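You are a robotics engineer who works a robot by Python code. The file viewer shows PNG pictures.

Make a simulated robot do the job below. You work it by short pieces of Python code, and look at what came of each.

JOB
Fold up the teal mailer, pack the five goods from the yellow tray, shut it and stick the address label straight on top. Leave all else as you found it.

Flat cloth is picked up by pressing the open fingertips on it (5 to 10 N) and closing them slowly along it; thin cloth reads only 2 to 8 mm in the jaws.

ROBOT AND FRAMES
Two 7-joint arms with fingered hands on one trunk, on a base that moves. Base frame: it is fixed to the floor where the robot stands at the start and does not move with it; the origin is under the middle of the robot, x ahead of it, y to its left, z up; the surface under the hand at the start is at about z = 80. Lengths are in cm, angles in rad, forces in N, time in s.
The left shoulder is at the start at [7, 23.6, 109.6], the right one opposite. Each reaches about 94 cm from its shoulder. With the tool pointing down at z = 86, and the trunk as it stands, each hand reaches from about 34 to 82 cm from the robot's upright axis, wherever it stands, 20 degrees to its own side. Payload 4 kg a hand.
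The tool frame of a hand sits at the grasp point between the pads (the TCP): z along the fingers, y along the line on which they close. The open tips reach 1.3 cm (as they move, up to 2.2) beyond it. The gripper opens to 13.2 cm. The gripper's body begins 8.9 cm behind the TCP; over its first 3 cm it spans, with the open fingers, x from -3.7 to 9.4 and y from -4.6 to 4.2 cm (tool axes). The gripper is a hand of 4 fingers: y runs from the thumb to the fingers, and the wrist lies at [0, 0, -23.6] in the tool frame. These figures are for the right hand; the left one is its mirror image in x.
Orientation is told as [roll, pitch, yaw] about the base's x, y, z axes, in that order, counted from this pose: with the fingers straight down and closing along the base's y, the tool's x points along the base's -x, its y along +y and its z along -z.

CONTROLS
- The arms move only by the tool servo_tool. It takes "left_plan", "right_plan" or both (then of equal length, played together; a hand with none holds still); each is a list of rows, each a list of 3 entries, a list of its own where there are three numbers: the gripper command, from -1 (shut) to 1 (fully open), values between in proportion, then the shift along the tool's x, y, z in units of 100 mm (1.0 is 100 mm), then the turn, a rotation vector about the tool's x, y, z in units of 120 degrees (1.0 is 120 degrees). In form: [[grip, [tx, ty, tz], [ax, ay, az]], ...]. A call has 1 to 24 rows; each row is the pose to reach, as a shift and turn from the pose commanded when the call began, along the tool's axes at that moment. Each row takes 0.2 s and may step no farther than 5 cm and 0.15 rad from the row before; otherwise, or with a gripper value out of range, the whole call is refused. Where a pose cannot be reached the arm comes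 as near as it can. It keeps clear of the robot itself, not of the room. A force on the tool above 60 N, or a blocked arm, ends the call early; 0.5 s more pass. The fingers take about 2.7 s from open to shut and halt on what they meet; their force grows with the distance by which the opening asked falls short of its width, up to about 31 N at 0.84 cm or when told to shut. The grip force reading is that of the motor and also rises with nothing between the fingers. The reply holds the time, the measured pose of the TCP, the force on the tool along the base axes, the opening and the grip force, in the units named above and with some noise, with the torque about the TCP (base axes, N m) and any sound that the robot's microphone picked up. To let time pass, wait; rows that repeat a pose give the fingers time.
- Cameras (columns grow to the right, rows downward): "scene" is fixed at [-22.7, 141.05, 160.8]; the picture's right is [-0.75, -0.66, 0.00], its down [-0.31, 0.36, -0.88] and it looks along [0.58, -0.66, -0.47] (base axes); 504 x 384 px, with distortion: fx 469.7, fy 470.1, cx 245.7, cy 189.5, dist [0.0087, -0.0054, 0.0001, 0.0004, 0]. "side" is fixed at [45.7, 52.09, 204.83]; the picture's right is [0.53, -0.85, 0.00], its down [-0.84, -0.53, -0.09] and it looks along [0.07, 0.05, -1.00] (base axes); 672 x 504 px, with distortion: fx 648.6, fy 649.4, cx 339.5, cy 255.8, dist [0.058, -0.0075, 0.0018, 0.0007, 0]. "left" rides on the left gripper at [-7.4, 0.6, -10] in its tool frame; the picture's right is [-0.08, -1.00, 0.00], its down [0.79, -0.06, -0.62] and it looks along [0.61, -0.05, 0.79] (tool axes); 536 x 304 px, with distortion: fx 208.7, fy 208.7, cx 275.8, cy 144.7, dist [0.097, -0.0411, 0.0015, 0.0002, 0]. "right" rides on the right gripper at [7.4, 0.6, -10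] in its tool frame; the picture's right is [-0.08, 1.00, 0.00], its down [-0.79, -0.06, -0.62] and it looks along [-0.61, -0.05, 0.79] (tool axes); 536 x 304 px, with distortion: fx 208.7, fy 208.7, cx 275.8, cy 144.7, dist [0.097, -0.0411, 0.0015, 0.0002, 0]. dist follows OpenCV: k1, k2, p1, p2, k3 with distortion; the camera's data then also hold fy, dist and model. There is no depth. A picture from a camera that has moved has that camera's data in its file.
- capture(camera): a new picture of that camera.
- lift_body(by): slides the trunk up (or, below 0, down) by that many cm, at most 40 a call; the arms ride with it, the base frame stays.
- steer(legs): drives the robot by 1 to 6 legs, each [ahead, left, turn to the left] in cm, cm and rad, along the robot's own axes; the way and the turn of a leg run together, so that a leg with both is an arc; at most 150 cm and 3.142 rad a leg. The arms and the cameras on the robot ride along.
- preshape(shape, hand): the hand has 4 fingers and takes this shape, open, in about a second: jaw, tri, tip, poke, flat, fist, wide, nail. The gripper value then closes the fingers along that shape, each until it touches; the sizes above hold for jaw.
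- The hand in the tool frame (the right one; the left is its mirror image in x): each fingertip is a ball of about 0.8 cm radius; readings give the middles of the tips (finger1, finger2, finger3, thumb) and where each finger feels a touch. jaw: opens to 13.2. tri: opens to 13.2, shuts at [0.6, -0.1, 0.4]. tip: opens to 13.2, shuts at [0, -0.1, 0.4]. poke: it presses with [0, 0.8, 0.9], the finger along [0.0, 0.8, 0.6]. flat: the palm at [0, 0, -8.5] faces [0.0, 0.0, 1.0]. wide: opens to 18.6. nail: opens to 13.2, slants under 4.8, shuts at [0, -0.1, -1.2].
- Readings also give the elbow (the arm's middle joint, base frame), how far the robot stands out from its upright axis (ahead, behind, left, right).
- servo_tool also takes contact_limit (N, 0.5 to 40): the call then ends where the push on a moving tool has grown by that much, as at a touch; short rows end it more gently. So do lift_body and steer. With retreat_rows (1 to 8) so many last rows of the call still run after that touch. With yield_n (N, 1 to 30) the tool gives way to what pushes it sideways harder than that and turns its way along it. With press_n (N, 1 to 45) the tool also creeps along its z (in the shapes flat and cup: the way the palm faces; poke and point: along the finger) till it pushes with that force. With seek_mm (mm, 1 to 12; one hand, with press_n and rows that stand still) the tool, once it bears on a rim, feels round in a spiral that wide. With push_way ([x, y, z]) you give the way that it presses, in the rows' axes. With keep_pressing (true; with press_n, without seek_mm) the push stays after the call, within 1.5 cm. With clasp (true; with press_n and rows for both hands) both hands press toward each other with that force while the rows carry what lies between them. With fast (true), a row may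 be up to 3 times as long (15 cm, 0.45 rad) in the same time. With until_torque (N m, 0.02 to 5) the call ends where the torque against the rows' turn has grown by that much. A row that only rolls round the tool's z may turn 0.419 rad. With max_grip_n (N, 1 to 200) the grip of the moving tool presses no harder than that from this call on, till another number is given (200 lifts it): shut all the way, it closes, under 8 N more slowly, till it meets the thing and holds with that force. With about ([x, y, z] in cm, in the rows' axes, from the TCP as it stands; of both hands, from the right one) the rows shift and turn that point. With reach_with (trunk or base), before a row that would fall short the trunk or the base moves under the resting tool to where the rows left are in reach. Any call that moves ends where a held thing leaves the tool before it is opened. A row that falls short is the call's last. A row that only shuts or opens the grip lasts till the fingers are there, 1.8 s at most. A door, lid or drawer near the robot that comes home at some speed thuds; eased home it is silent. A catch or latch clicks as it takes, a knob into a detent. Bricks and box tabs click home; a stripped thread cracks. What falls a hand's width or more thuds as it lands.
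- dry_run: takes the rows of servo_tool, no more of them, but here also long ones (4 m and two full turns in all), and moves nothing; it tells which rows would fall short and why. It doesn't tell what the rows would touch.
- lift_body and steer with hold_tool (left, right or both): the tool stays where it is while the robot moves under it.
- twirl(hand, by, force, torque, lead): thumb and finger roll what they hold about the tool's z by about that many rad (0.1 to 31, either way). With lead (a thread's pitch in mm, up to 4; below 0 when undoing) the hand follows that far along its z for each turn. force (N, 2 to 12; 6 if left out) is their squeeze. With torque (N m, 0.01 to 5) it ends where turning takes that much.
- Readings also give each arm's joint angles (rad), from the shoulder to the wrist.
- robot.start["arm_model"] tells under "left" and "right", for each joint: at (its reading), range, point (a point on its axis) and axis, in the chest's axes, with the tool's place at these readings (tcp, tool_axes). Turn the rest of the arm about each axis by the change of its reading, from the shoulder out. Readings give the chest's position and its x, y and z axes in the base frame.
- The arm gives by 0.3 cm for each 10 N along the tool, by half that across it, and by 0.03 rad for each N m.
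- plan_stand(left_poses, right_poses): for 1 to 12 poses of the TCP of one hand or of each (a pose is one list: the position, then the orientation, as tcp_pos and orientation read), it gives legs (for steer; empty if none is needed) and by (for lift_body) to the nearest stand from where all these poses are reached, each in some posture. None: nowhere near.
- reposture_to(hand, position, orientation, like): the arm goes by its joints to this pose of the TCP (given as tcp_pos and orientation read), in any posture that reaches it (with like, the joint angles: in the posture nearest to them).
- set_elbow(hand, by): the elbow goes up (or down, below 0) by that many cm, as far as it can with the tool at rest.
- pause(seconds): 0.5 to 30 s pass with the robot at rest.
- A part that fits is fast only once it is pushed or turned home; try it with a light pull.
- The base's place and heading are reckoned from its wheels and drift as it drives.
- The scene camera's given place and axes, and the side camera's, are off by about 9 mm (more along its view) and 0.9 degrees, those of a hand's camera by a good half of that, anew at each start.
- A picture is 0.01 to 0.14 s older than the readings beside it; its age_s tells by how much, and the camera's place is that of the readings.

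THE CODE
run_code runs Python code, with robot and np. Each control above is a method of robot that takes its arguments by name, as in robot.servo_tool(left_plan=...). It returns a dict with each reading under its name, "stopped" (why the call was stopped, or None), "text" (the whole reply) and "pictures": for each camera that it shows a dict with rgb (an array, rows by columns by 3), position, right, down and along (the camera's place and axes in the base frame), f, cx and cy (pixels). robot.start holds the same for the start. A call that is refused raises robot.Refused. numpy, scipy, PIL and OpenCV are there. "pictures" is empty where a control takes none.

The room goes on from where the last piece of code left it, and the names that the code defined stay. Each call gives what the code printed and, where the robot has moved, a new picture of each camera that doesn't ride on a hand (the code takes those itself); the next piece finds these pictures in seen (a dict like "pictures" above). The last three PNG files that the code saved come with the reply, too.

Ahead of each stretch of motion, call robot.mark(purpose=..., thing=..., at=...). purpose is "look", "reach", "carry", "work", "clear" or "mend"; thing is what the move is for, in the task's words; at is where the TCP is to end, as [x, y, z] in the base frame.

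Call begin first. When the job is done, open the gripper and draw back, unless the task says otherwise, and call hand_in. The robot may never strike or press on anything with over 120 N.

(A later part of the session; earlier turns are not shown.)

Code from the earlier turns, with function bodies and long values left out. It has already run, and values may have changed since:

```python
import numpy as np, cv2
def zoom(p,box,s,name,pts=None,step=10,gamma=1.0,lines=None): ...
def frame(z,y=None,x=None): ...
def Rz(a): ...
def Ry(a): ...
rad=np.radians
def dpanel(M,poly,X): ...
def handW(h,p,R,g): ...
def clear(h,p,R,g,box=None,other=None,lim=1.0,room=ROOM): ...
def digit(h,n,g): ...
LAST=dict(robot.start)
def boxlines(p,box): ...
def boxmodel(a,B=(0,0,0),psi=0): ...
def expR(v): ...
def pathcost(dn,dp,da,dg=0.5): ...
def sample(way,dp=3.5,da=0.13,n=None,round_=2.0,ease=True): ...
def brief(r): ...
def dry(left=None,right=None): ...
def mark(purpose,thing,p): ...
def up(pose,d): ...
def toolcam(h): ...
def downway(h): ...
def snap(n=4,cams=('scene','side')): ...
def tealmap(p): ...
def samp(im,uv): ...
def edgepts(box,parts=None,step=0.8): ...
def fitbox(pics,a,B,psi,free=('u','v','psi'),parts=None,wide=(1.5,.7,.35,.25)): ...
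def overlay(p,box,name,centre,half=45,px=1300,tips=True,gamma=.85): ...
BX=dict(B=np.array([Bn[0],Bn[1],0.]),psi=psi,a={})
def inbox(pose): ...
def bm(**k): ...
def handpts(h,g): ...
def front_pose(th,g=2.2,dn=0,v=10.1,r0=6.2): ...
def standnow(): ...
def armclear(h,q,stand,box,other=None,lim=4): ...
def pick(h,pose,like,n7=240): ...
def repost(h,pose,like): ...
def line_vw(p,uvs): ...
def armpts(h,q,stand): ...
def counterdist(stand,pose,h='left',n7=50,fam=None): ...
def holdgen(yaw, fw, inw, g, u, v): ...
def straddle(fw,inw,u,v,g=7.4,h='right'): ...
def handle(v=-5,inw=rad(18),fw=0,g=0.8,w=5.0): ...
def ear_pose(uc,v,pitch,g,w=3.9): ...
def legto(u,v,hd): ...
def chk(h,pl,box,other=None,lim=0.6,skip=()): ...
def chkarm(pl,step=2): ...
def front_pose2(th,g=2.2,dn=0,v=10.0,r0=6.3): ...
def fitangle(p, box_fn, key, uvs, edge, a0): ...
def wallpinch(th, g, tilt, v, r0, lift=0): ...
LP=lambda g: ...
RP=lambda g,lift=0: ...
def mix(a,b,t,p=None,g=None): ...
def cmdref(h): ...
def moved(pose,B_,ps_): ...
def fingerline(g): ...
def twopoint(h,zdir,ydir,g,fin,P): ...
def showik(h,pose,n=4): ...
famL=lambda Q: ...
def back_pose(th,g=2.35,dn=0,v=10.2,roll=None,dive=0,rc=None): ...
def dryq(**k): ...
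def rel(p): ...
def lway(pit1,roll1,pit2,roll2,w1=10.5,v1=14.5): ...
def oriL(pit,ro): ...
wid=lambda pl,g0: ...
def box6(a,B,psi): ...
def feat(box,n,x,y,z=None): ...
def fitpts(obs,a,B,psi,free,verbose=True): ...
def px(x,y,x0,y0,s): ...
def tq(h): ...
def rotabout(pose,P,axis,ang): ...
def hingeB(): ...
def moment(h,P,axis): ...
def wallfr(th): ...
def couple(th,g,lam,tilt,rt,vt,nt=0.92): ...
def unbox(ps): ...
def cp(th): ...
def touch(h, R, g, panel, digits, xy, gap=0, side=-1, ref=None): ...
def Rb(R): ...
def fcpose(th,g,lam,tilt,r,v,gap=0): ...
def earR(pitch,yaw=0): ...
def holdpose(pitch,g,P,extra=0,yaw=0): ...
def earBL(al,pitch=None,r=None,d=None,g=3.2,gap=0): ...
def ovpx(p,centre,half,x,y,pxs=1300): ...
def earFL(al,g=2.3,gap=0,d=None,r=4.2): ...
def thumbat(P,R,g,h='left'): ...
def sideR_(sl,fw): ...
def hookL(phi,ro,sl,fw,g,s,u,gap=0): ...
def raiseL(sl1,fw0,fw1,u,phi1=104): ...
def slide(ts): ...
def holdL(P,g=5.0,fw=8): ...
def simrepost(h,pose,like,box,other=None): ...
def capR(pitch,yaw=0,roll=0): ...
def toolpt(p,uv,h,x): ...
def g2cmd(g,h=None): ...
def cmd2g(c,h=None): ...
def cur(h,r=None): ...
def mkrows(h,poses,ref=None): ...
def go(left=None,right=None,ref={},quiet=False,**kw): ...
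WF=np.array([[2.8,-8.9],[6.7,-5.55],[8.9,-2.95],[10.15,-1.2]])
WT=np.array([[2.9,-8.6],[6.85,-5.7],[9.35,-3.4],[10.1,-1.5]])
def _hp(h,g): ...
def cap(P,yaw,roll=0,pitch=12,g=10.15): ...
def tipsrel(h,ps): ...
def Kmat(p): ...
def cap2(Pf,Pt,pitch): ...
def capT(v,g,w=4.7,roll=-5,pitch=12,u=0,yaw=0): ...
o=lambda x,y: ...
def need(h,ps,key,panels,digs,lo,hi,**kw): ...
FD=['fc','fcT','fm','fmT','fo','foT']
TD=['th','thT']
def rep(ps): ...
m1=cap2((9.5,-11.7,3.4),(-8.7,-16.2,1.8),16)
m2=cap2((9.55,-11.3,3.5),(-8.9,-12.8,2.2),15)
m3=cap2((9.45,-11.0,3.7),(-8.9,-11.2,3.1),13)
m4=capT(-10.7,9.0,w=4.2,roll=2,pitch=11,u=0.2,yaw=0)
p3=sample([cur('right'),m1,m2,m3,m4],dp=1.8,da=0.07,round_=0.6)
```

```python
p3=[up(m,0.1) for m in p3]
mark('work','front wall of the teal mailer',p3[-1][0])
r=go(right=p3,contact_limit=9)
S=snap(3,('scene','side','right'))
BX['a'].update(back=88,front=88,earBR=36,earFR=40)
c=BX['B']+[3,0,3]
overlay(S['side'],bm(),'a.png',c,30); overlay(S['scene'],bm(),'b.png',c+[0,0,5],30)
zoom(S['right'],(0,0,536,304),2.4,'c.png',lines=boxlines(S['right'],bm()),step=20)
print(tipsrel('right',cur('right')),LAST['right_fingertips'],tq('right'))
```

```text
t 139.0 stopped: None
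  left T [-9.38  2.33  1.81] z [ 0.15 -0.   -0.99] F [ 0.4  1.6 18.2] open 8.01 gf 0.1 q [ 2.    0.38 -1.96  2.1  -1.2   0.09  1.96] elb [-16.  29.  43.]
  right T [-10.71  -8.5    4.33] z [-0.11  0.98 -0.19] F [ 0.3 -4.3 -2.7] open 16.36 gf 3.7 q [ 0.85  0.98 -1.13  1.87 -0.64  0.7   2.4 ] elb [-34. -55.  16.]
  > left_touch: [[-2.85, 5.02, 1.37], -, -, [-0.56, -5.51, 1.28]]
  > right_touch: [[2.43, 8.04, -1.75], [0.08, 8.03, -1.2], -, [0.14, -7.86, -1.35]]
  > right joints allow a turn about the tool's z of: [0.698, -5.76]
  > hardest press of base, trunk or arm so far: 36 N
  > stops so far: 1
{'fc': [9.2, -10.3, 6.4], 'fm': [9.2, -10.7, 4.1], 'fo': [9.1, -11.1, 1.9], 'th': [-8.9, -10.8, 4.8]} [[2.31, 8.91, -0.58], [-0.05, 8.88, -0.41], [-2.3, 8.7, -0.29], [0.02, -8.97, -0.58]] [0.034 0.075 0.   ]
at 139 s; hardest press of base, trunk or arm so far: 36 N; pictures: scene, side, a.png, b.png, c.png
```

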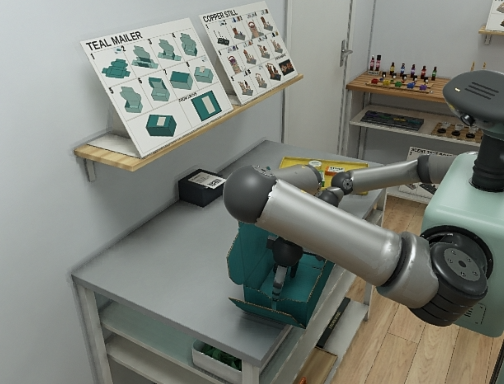

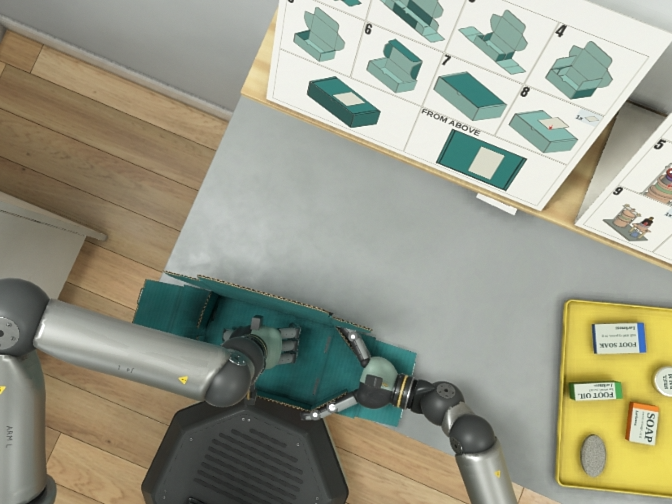

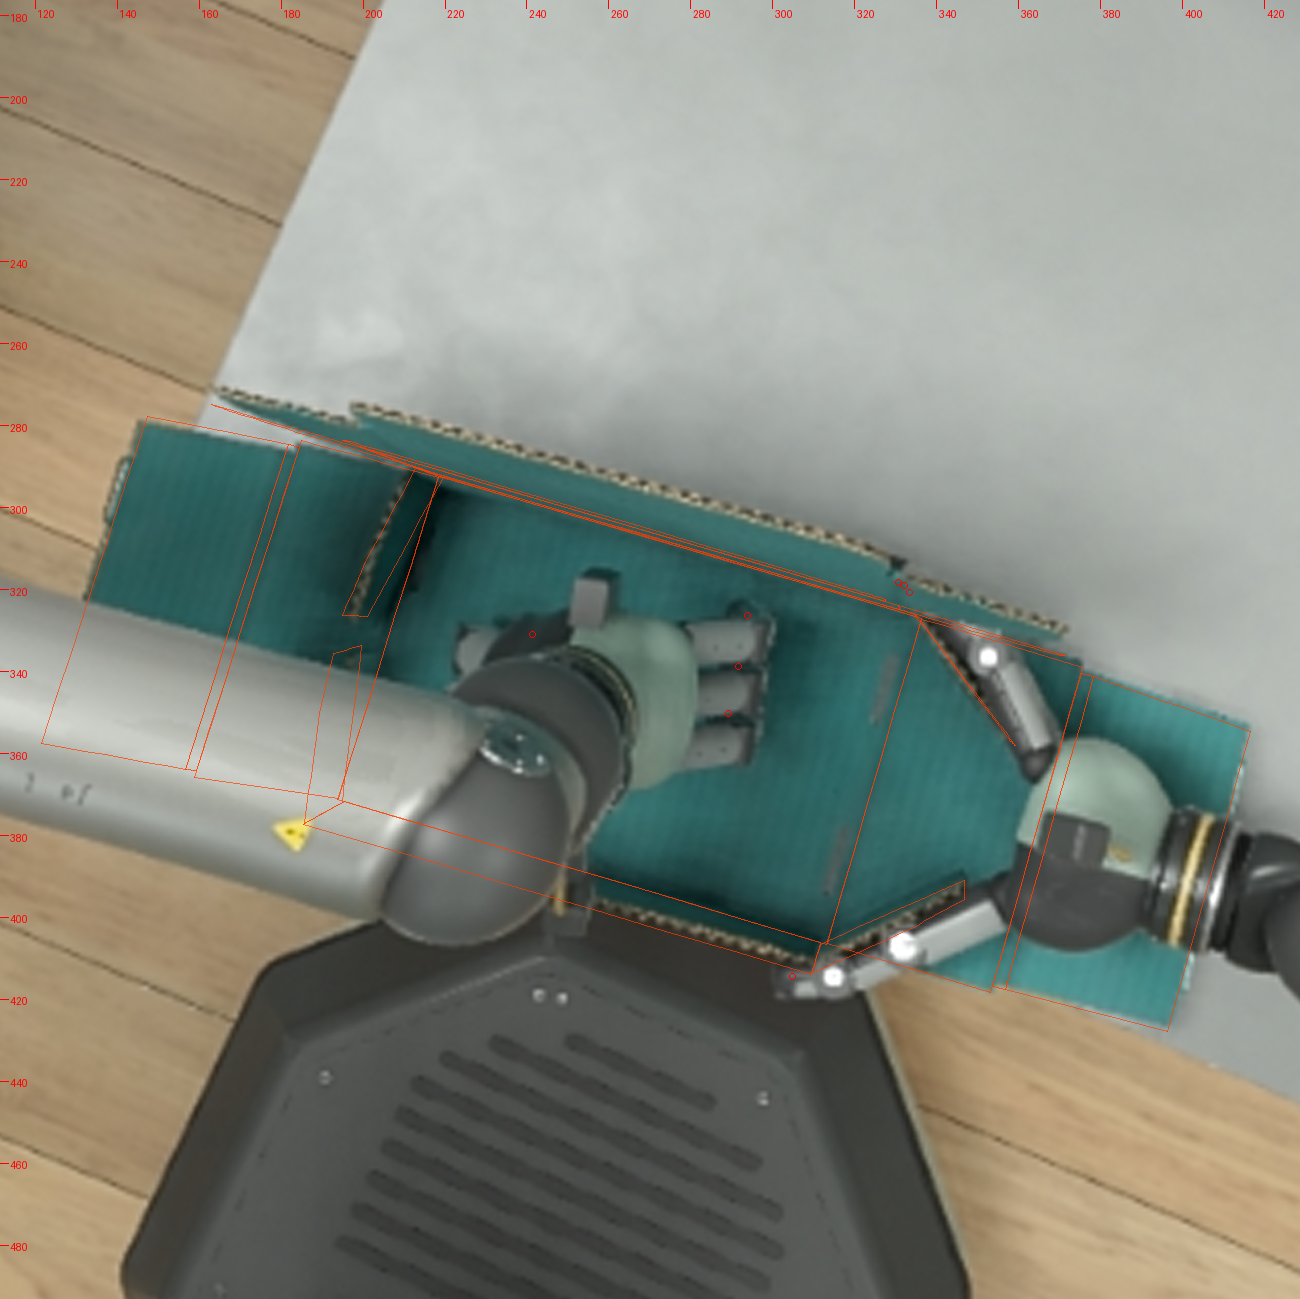

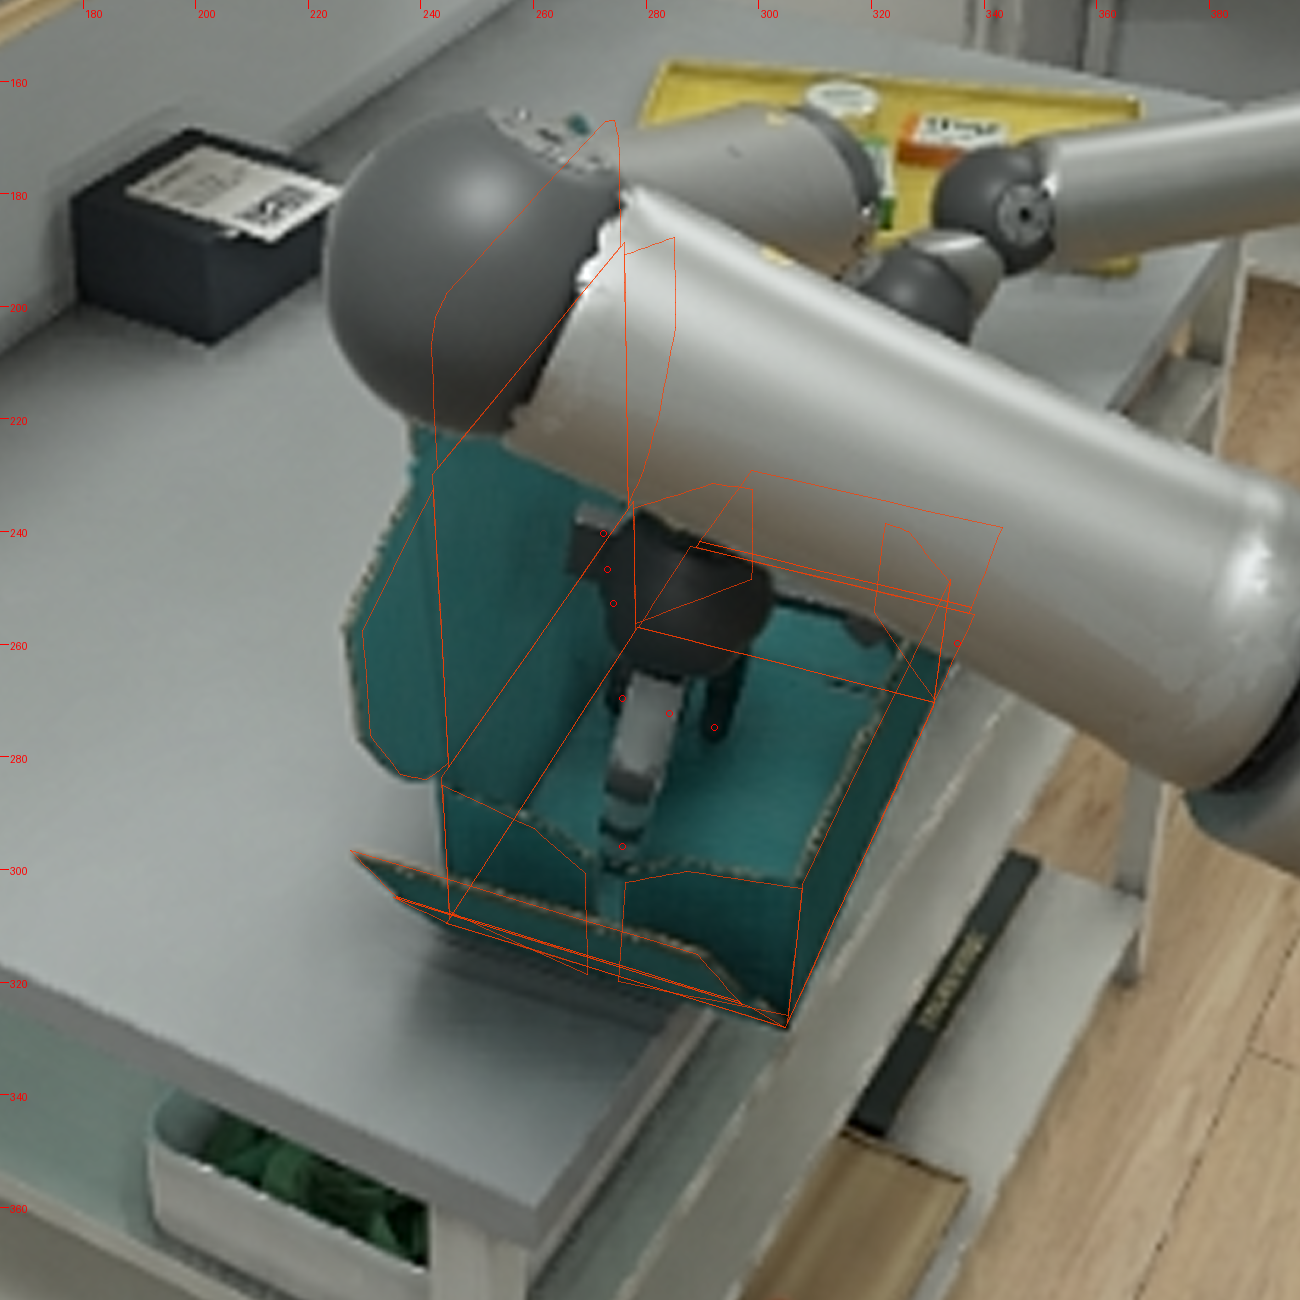

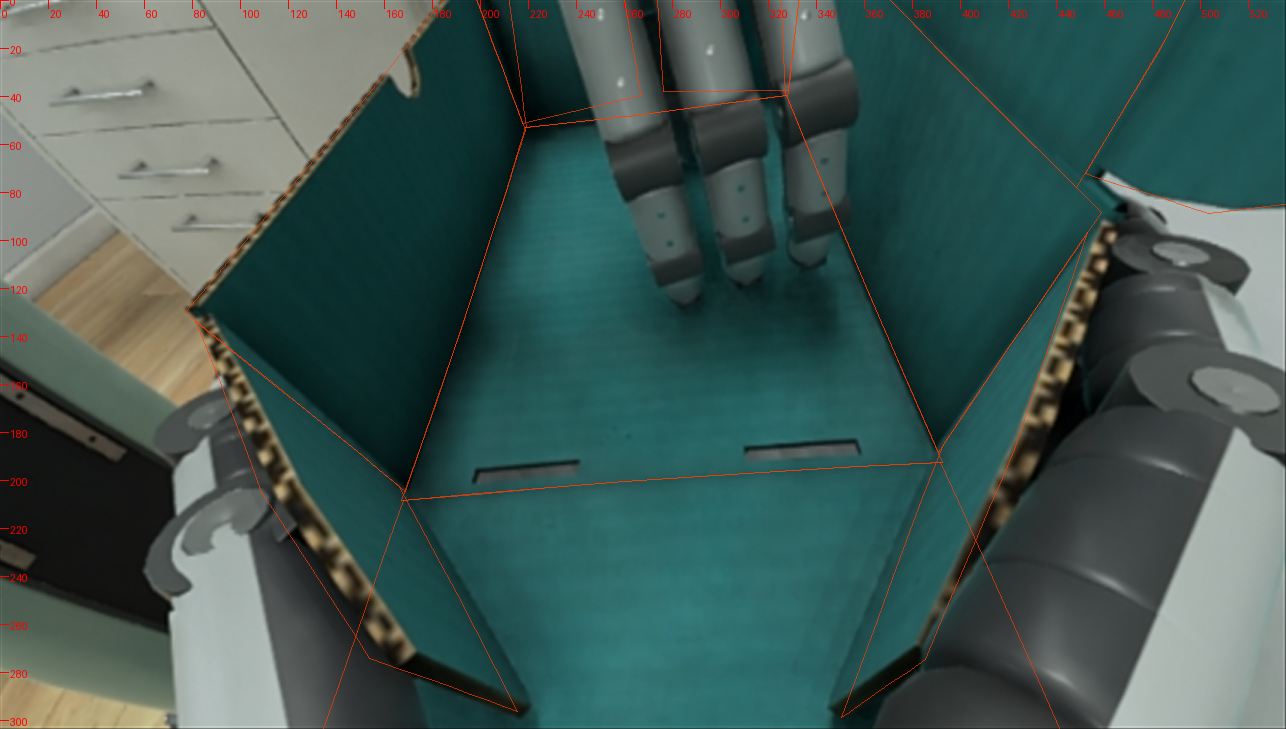

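```python
BX['a'].update(back=85.7,front=89,earBR=37,earFR=44)
d=Rz(BX['psi'])@np.array([0,-0.2,-0.12])
c0=cur('right'); 
mark('work','front and back walls of the teal mailer',c0[0]+d)
r=go(right=[up(c0,d),up(c0,d),up(c0,d)])
print(tipsrel('right',cur('right')),tq('right'))
```

```text
t 141.0 stopped: None
  left T [-9.38  2.36  1.9 ] z [ 0.15 -0.01 -0.99] F [ 0.8  0.2 18.4] open 8.1 gf 0.1 q [ 2.    0.38 -1.96  2.1  -1.2   0.08  1.96] elb [-16.  29.  42.]
  right T [-10.74  -8.68   4.18] z [-0.11  0.98 -0.19] F [0.4 0.1 0.1] open 16.14 gf 0.5 q [ 0.86  0.97 -1.13  1.86 -0.64  0.71  2.39] elb [-34. -55.  16.]
  > left_mean force: [0.56, 0.13, 18.27]
  > left_touch: [[-2.77, 5.16, 1.39], -, -, [-0.66, -5.6, 1.33]]
  > right_mean force: [0.35, -0.35, 0.84]
  > right_touch: [[2.37, 8.05, -1.59], [0.03, 7.91, -1.06], -, [0.1, -8.06, -1.24]]
  > right joints allow a turn about the tool's z of: [0.698, -5.76]
  > hardest press of base, trunk or arm so far: 36 N
  > stops so far: 1
{'fc': [9.2, -10.4, 6.3], 'fm': [9.1, -10.8, 4.0], 'fo': [9.0, -11.2, 1.7], 'th': [-8.9, -11.1, 4.6]} [-0.016  0.023 -0.02 ]
at 141 s; hardest press of base, trunk or arm so far: 36 N; pictures: scene, side
```

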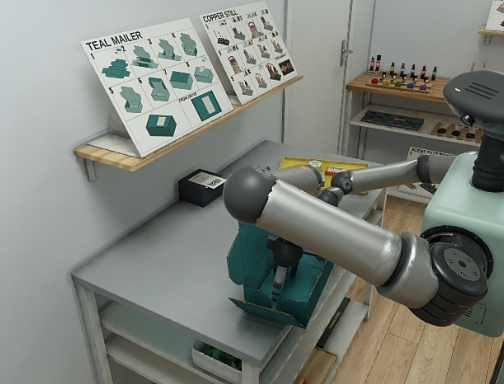

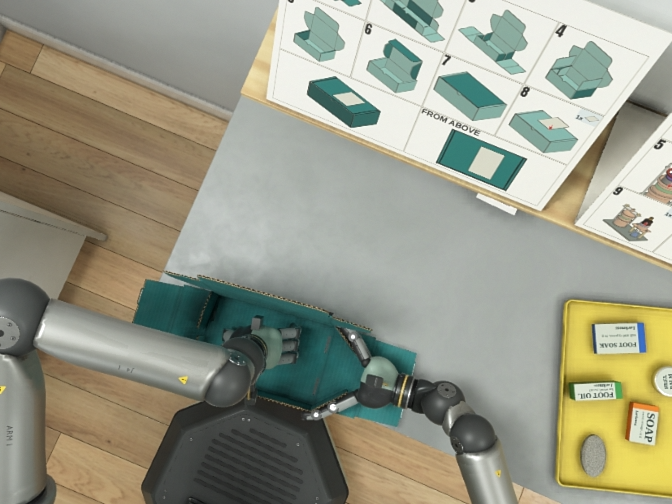

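```python
S=snap(4,('scene','side','right','left'))
c=BX['B']+[0,10,3]
overlay(S['side'],bm(),'a.png',c,22)
zoom(S['left'],(0,0,536,304),2.4,'b.png',lines=boxlines(S['left'],bm()),step=20)
zoom(S['right'],(0,0,536,304),2.4,'c.png',lines=boxlines(S['right'],bm()),step=20)
print(tipsrel('left',cur('left')))
```

```text
{'fc': [1.0, -4.6, 1.3], 'fm': [3.3, -4.3, 1.6], 'fo': [5.6, -4.0, 1.9], 'th': [2.1, 5.4, 1.3]}
at 141 s; hardest press of base, trunk or arm so far: 36 N; pictures: a.png, b.png, c.png
```

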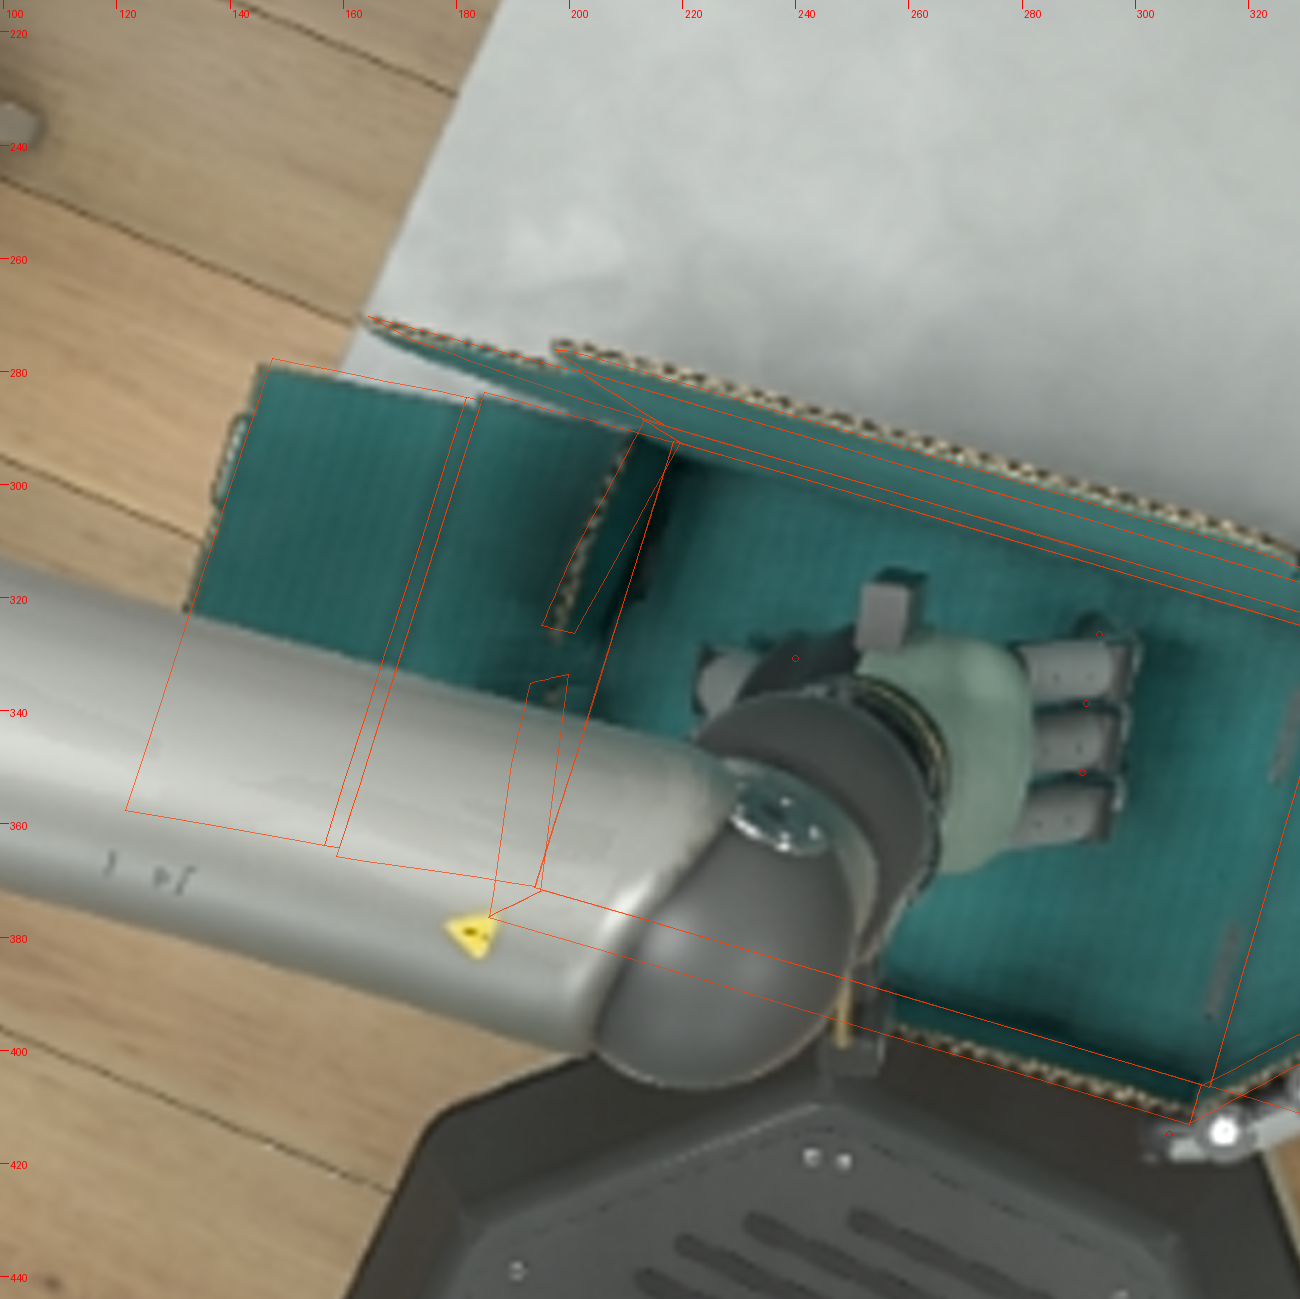

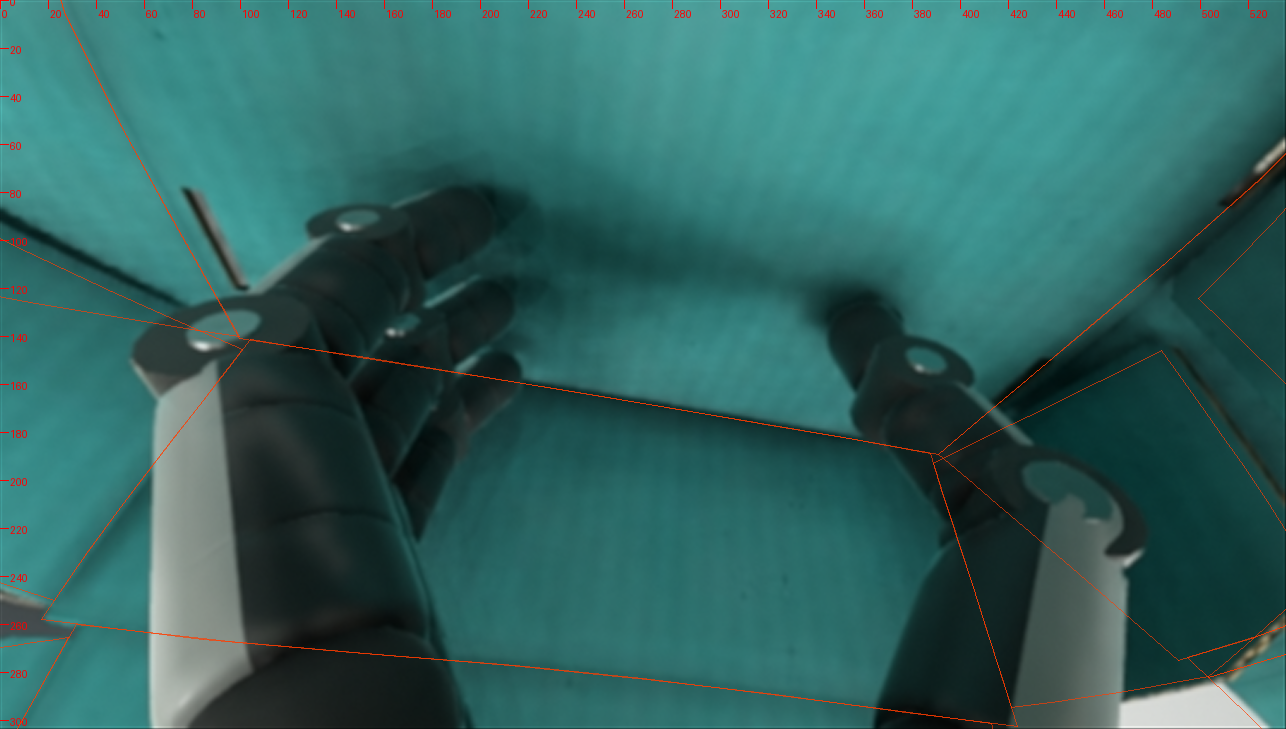

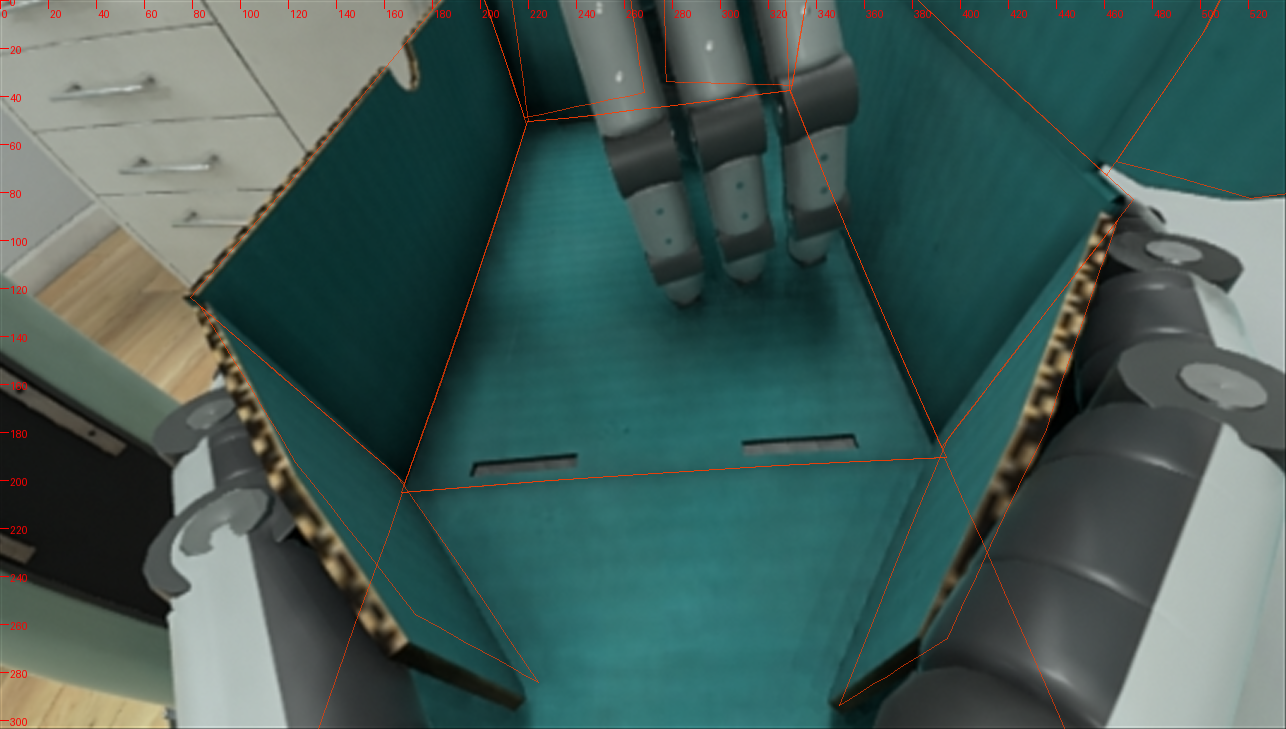

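```python
BX['a'].update(back=86.5,front=89,earBR=37,earFR=41,earBL=80,earFL=81)
ZOFF={'left':0.22,'right':0.1}
def slR(sl,fw=0): # box axes, left hand: thumb outside
    return Ry(-rad(fw))@frame([0,-np.sin(rad(sl)),-np.cos(rad(sl))],y=[0,-np.cos(rad(sl)),np.sin(rad(sl))])
def ftip(phi,ro,s,gap=0):
    M=boxmodel({'sideL':phi,'rollL':ro})['innerL'][0]
    return (M[:3,:3]@np.array([0,20.22+s,-0.8-gap])+M[:3,3])[1:]
def sidept(phi,r,gap=0):
    M=boxmodel({'sideL':phi})['sideL'][0]
    return (M[:3,:3]@np.array([0,11.78+r,-0.8-gap])+M[:3,3])[1:]
def byF(Pf,sl,g,u=0.3,fw=0):
    R=slR(sl,fw); return (np.array([u,Pf[0],Pf[1]+ZOFF['left']])-R@digit('left','fm',g),R,g)
def byFT(Pf,Pt,u=0.3,fw=0):
    D=np.linalg.norm(np.array(Pf)-np.array(Pt)); g=(D-0.2)/2
    sl=np.degrees(np.arctan2(Pf[1]-Pt[1],Pt[0]-Pf[0]))+np.degrees(0.1/D)
    return byF(Pf,sl,g,u,fw)
def slof(ps): z=ps[1][:,2]; return round(float(np.degrees(np.arctan2(-z[1],-z[2]))),1)
raise_=[(byF(ftip(ph,6,s,gap),sl,g),ph,6) for ph,s,sl,g,gap in ((48,6.6,62,4.6,1.2),(48,6.6,62,4.6,0),(60,6.5,61,4.7,0),(75,6.4,59,4.8,0),(90,6.3,57,4.8,0))]
roll_=[(byFT(ftip(90,ro,s),Pt),90,ro) for ro,s,Pt in ((25,5.9,(15.2,5.8)),(45,5.5,(13.7,5.4)),(68,5.2,(13.0,5.0)),(90,5.0,(12.8,4.6)),(112,5.0,(12.7,4.3)),(135,5.0,(12.7,3.9)),(150,5.1,(12.7,3.6)),(165,5.2,(12.7,3.3)),(180,5.2,(12.7,3.1)))]
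for ps,ph,ro in raise_+roll_:
    q=inbox(ps); b=bm(sideL=ph,rollL=ro,earBL=90 if ph>70 else 80,earFL=90 if ph>70 else 80)
    print(ph,ro,'sl',slof(ps),'g',round(ps[2],2),tipsrel('left',q)['fm'],tipsrel('left',q)['th'],[c for c in clear('left',*q,b,None,1.0) if c[1] not in('fo','foT','fc','fcT')][:6])
chkarm([inbox(p[0]) for p in raise_+roll_],1)
```

```text
48 6 sl 62.0 g 4.6 [0.3, 23.0, 10.7] [0.3, 27.5, 2.5] []
48 6 sl 62.0 g 4.6 [0.3, 22.0, 11.4] [0.3, 26.5, 3.2] [(-0.1, 'fm', 'innerL'), (-0.1, 'fmT', 'innerL')]
60 6 sl 61.0 g 4.7 [0.3, 19.4, 13.2] [0.3, 24.2, 4.9] [(-0.1, 'fmT', 'innerL'), (0.1, 'fm', 'innerL')]
75 6 sl 59.0 g 4.8 [0.3, 15.8, 14.7] [0.3, 21.0, 6.3] [(-0.0, 'fmT', 'innerL'), (0.3, 'fm', 'innerL')]
90 6 sl 57.0 g 4.8 [0.3, 12.0, 15.1] [0.3, 17.4, 7.0] [(0.0, 'fmT', 'innerL'), (0.5, 'fm', 'innerL')]
90 25 sl 58.9 g 4.87 [0.3, 10.0, 14.5] [0.3, 15.2, 6.0] [(0.1, 'fmT', 'innerL'), (0.7, 'fm', 'innerL')]
90 45 sl 55.4 g 4.58 [0.3, 8.3, 13.3] [0.3, 13.7, 5.6] [(0.2, 'fmT', 'innerL'), (0.9, 'fm', 'innerL')]
90 68 sl 46.6 g 4.24 [0.3, 7.0, 11.5] [0.3, 13.0, 5.2] [(0.2, 'fmT', 'innerL'), (0.3, 'thT', 'sideL'), (0.7, 'thT', 'earBL'), (0.9, 'fm', 'innerL'), (0.9, 'th', 'sideL'), (0.9, 'thT', 'earFL')]
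90 90 sl 36.7 g 3.88 [0.3, 6.4, 9.5] [0.3, 12.8, 4.8] [(0.1, 'thT', 'sideL'), (0.2, 'fmT', 'innerL'), (0.5, 'thT', 'earBL'), (0.7, 'th', 'sideL'), (0.7, 'thT', 'earFL'), (0.9, 'fm', 'innerL')]
90 112 sl 25.6 g 3.42 [0.3, 6.3, 7.5] [0.3, 12.7, 4.5] [(0.0, 'thT', 'sideL'), (0.2, 'fmT', 'innerL'), (0.4, 'thT', 'earBL'), (0.5, 'th', 'sideL'), (0.6, 'thT', 'earFL'), (0.9, 'fm', 'innerL')]
90 135 sl 14.8 g 2.81 [0.3, 7.0, 5.5] [0.3, 12.7, 4.1] [(0.0, 'thT', 'sideL'), (0.2, 'fmT', 'innerL'), (0.4, 'thT', 'earBL'), (0.5, 'th', 'sideL'), (0.6, 'thT', 'earFL'), (0.8, 'fm', 'innerL')]
90 150 sl 7.6 g 2.33 [0.3, 7.9, 4.4] [0.3, 12.7, 3.8] [(0.0, 'thT', 'sideL'), (0.1, 'fmT', 'innerL'), (0.4, 'thT', 'earBL'), (0.5, 'th', 'sideL'), (0.6, 'thT', 'earFL'), (0.7, 'fm', 'innerL')]
90 165 sl 0.6 g 1.77 [0.3, 9.0, 3.5] [0.3, 12.7, 3.5] [(0.0, 'thT', 'sideL'), (0.1, 'fmT', 'innerL'), (0.4, 'thT', 'earBL'), (0.5, 'th', 'sideL'), (0.6, 'fm', 'innerL'), (0.6, 'thT', 'earFL')]
90 180 sl -5.9 g 1.13 [0.3, 10.3, 3.0] [0.3, 12.7, 3.3] [(0.0, 'fmT', 'innerL'), (0.0, 'thT', 'sideL'), (0.4, 'fmT', 'earBL'), (0.4, 'th', 'sideL'), (0.4, 'thT', 'earBL'), (0.5, 'fm', 'innerL')]
counter clearance (any elbow) [8.1, 6.4, 6.3, 11.7, 12.1, 10.1, 7.3, 10.9, 16.3, 20.7, 28.3, 39.8, 37.0, 34.0]
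at 141 s; hardest press of base, trunk or arm so far: 36 N; pictures: none, as the robot has not moved
```

```python
c0=cmdref('left'); u0=unbox(c0); print(u0[0].round(2))
def TP(v,w,sl,g,u=0.3,fw=0): return (np.array([u,v,w]),slR(sl,fw),g)
way=[c0,inbox((u0[0]+[-0.3,0.2,3.0],u0[1],4.5)),inbox(TP(4.5,11.0,12,3.6,1.0,4)),inbox(TP(13.5,17.0,34,3.2,0.5,1)),inbox(TP(22.5,17.5,50,3.6)),inbox(TP(27.0,12.0,60,4.3)),inbox(raise_[0][0])]
pt=sample(way,dp=4.2,da=0.13,round_=3)
oth=handW('right',*cur('right'))
chk('left',pt,bm(),oth,lim=2.0); chkarm(pt,1); print(dryq(left=pt))
for ps in pt: print(tipsrel('left',ps)['fm'],tipsrel('left',ps)['th'])
```

```text
[2.65 0.48 1.36]
left 12 rows; near: [(0.7, 10, 'fcT', 'innerL'), (0.7, 10, 'fmT', 'innerL'), (0.7, 10, 'foT', 'innerL'), (1.0, 7, 'thT', 'innerL'), (1.1, 11, 'fc', 'innerL'), (1.1, 11, 'fm', 'innerL'), (1.1, 11, 'fo', 'innerL'), (1.3, 7, 'th', 'innerL'), (1.7, 0, 'fcT', 'floor'), (1.7, 0, 'foT', 'back')]
counter clearance (any elbow) [41.8, 41.1, 40.3, 36.3, 30.9, 26.6, 25.5, 14.4, 16.4, 9.8, 7.5, 8.1]
every row is in reach
[3.1, -3.9, 3.0] [1.9, 5.4, 2.7]
[2.2, -2.0, 6.9] [1.6, 6.4, 6.1]
[1.2, 0.6, 10.4] [1.2, 8.0, 9.1]
[0.8, 3.4, 13.2] [0.9, 10.3, 11.1]
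[0.7, 6.5, 15.4] [0.8, 12.8, 12.6]
[0.5, 9.6, 17.5] [0.6, 15.4, 14.1]
[0.4, 13.3, 18.8] [0.5, 18.7, 14.6]
[0.3, 17.4, 19.5] [0.4, 22.5, 14.4]
[0.3, 21.0, 18.6] [0.3, 25.8, 12.5]
[0.3, 23.4, 16.1] [0.3, 28.0, 8.8]
[0.3, 23.5, 12.5] [0.3, 28.0, 4.5]
[0.3, 23.0, 10.7] [0.3, 27.5, 2.5]
at 141 s; hardest press of base, trunk or arm so far: 36 N; pictures: scene, side
```

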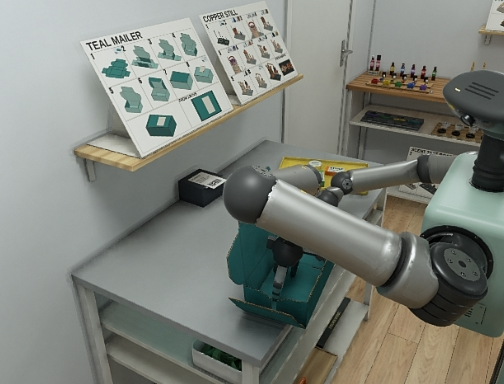

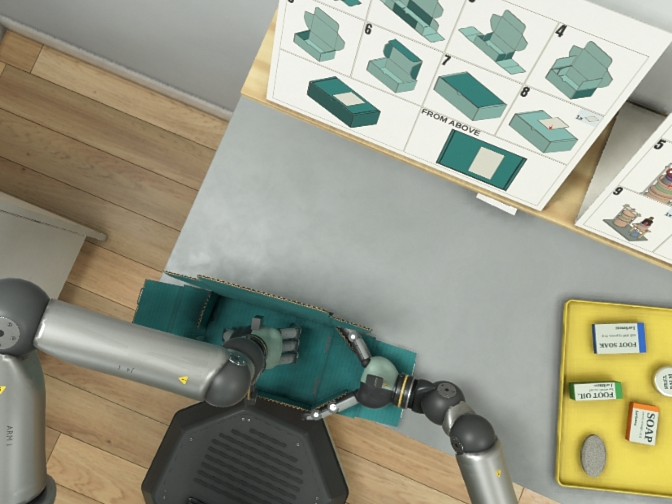

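```python
way=[c0,inbox((u0[0]+[-0.3,0.2,3.0],u0[1],4.5)),inbox(TP(4.5,11.5,12,3.6,1.0,4)),inbox(TP(13.0,17.6,32,3.2,0.5,1))]
pt=sample(way,dp=4.2,da=0.13,round_=3)
chk('left',pt,bm(),oth,lim=2.0)
mark('reach','left side wall of the teal mailer',inbox(raise_[0][0])[0])
r=go(left=pt,ref={'left':c0})
S=snap(3,('scene','side','right','left'))
c=BX['B']+[0,3,3]
overlay(S['scene'],bm(),'a.png',c,26)
zoom(S['left'],(0,0,536,304),2.4,'b.png',lines=boxlines(S['left'],bm()),step=20)
zoom(S['right'],(0,0,536,304),2.4,'c.png',lines=boxlines(S['right'],bm()),step=20)
```

```text
left 7 rows; near: [(1.5, 0, 'fcT', 'floor'), (1.6, 0, 'thT', 'floor'), (1.7, 0, 'fo', 'back'), (1.7, 0, 'foT', 'back'), (1.8, 0, 'fcT', 'table'), (1.8, 0, 'thT', 'table'), (1.9, 0, 'fmT', 'floor')]
t 143.3 stopped: None
  left T [-12.94  14.7   17.39] z [ 0.07 -0.53 -0.85] F [-0.1  0.5  0.3] open 4.78 gf 0.0 q [ 2.23  1.27 -1.8   2.28 -1.15  0.56  1.39] elb [-35.  52.  37.]
  right T [-10.58  -8.57   4.02] z [-0.11  0.98 -0.19] F [ 0.9 -0.6  0. ] open 16.06 gf 0.4 q [ 0.86  0.97 -1.14  1.86 -0.64  0.71  2.39] elb [-34. -55.  16.]
  > right_touch: [[2.38, 8.01, -1.35], -, -, [0.18, -7.94, -0.94]]
  > left joints allow a turn about the tool's z of: [4.363, -1.571]
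  > hardest press of base, trunk or arm so far: 36 N
  > stops so far: 1
at 143 s; hardest press of base, trunk or arm so far: 36 N; pictures: scene, side, a.png, b.png, c.png
```

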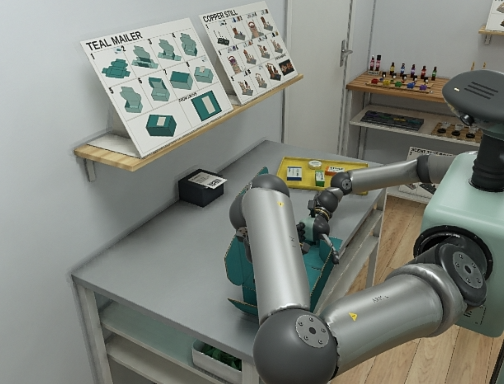

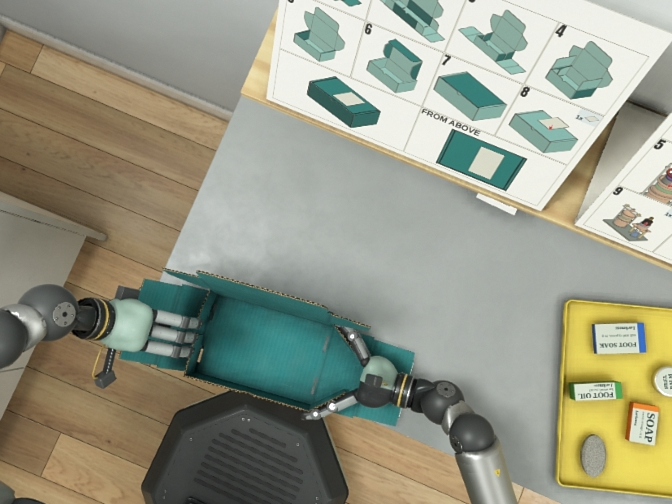

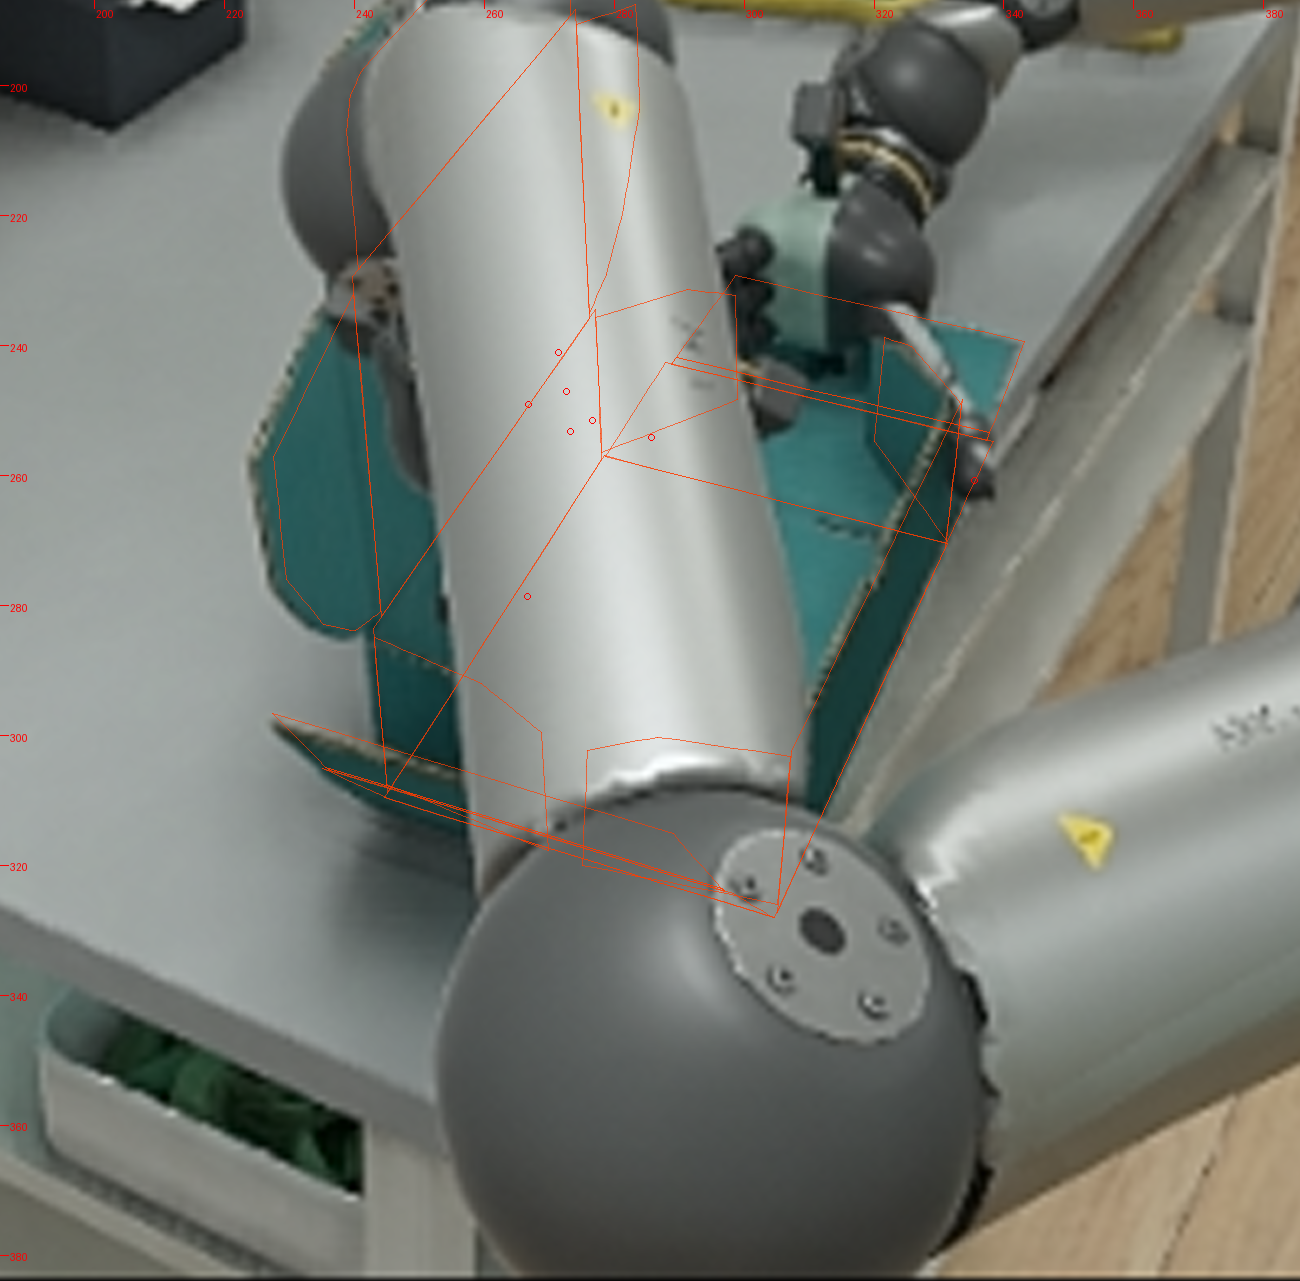

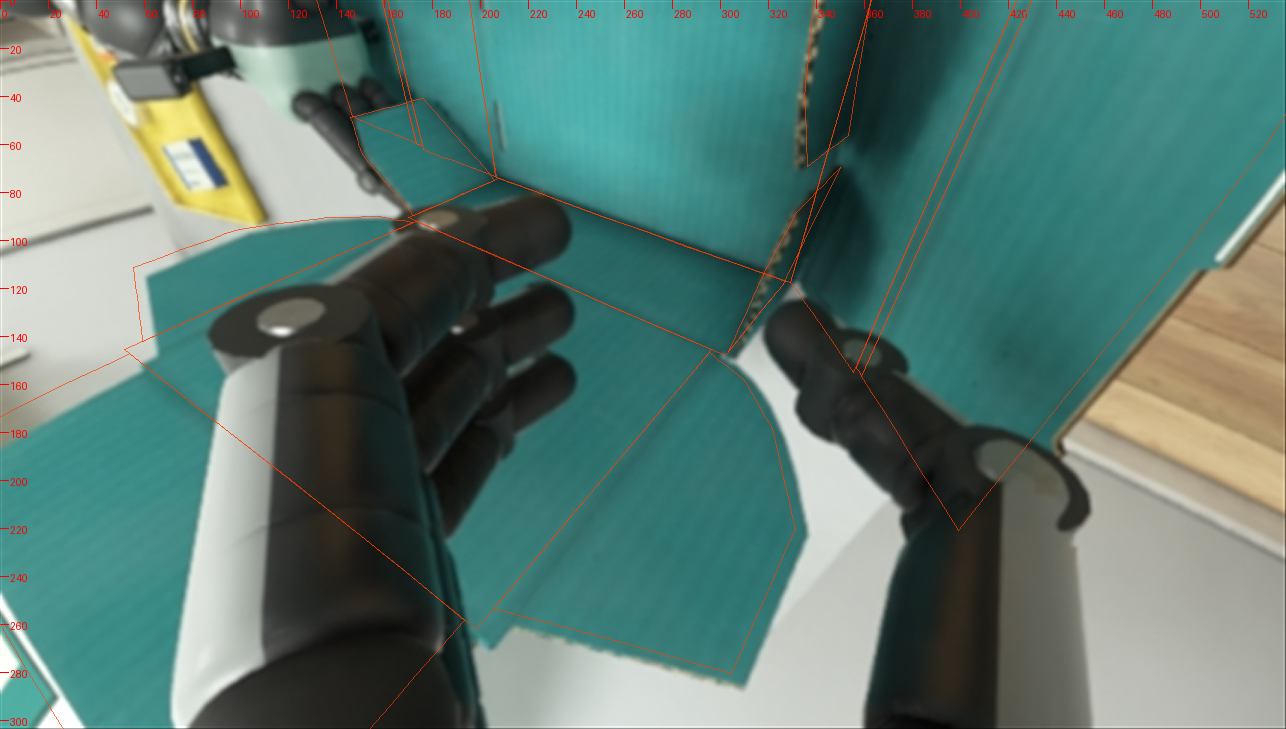

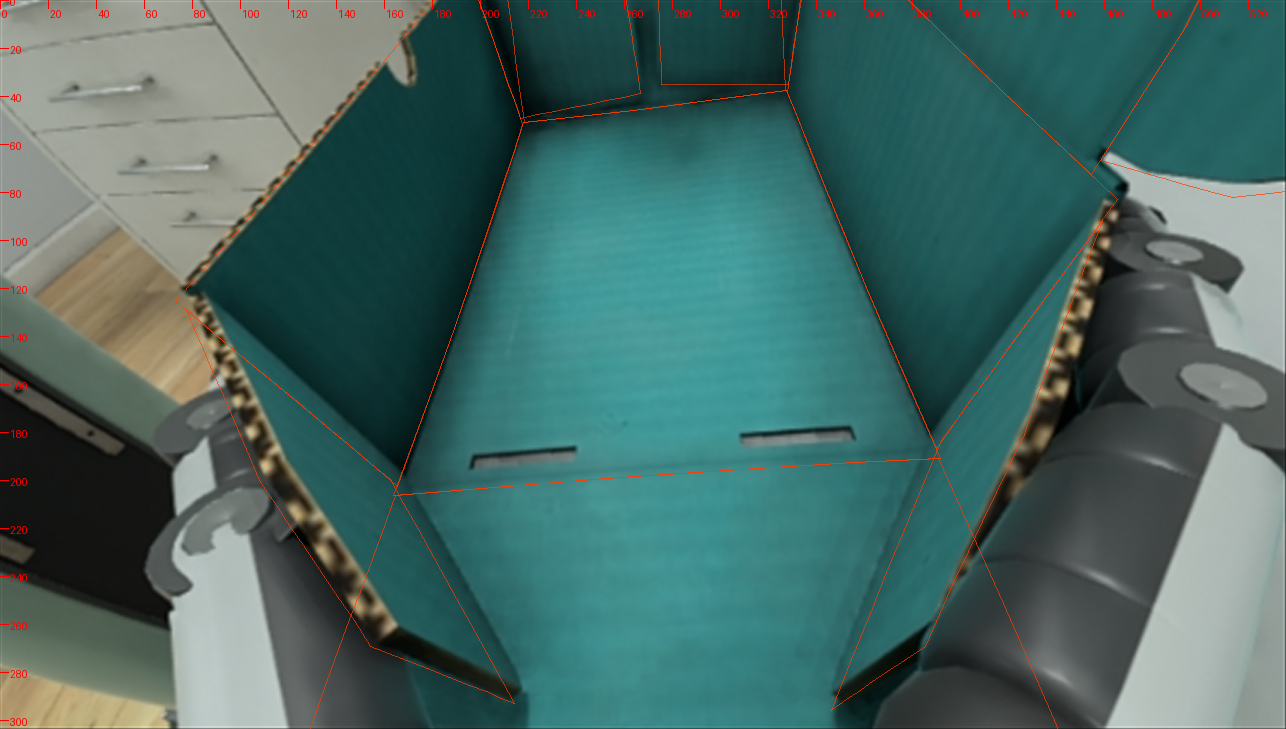

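```python
c=BX['B']+[0,4,3]
overlay(S['side'],bm(),'a.png',c,24)
```

```text
at 143 s; hardest press of base, trunk or arm so far: 36 N; pictures: a.png
```

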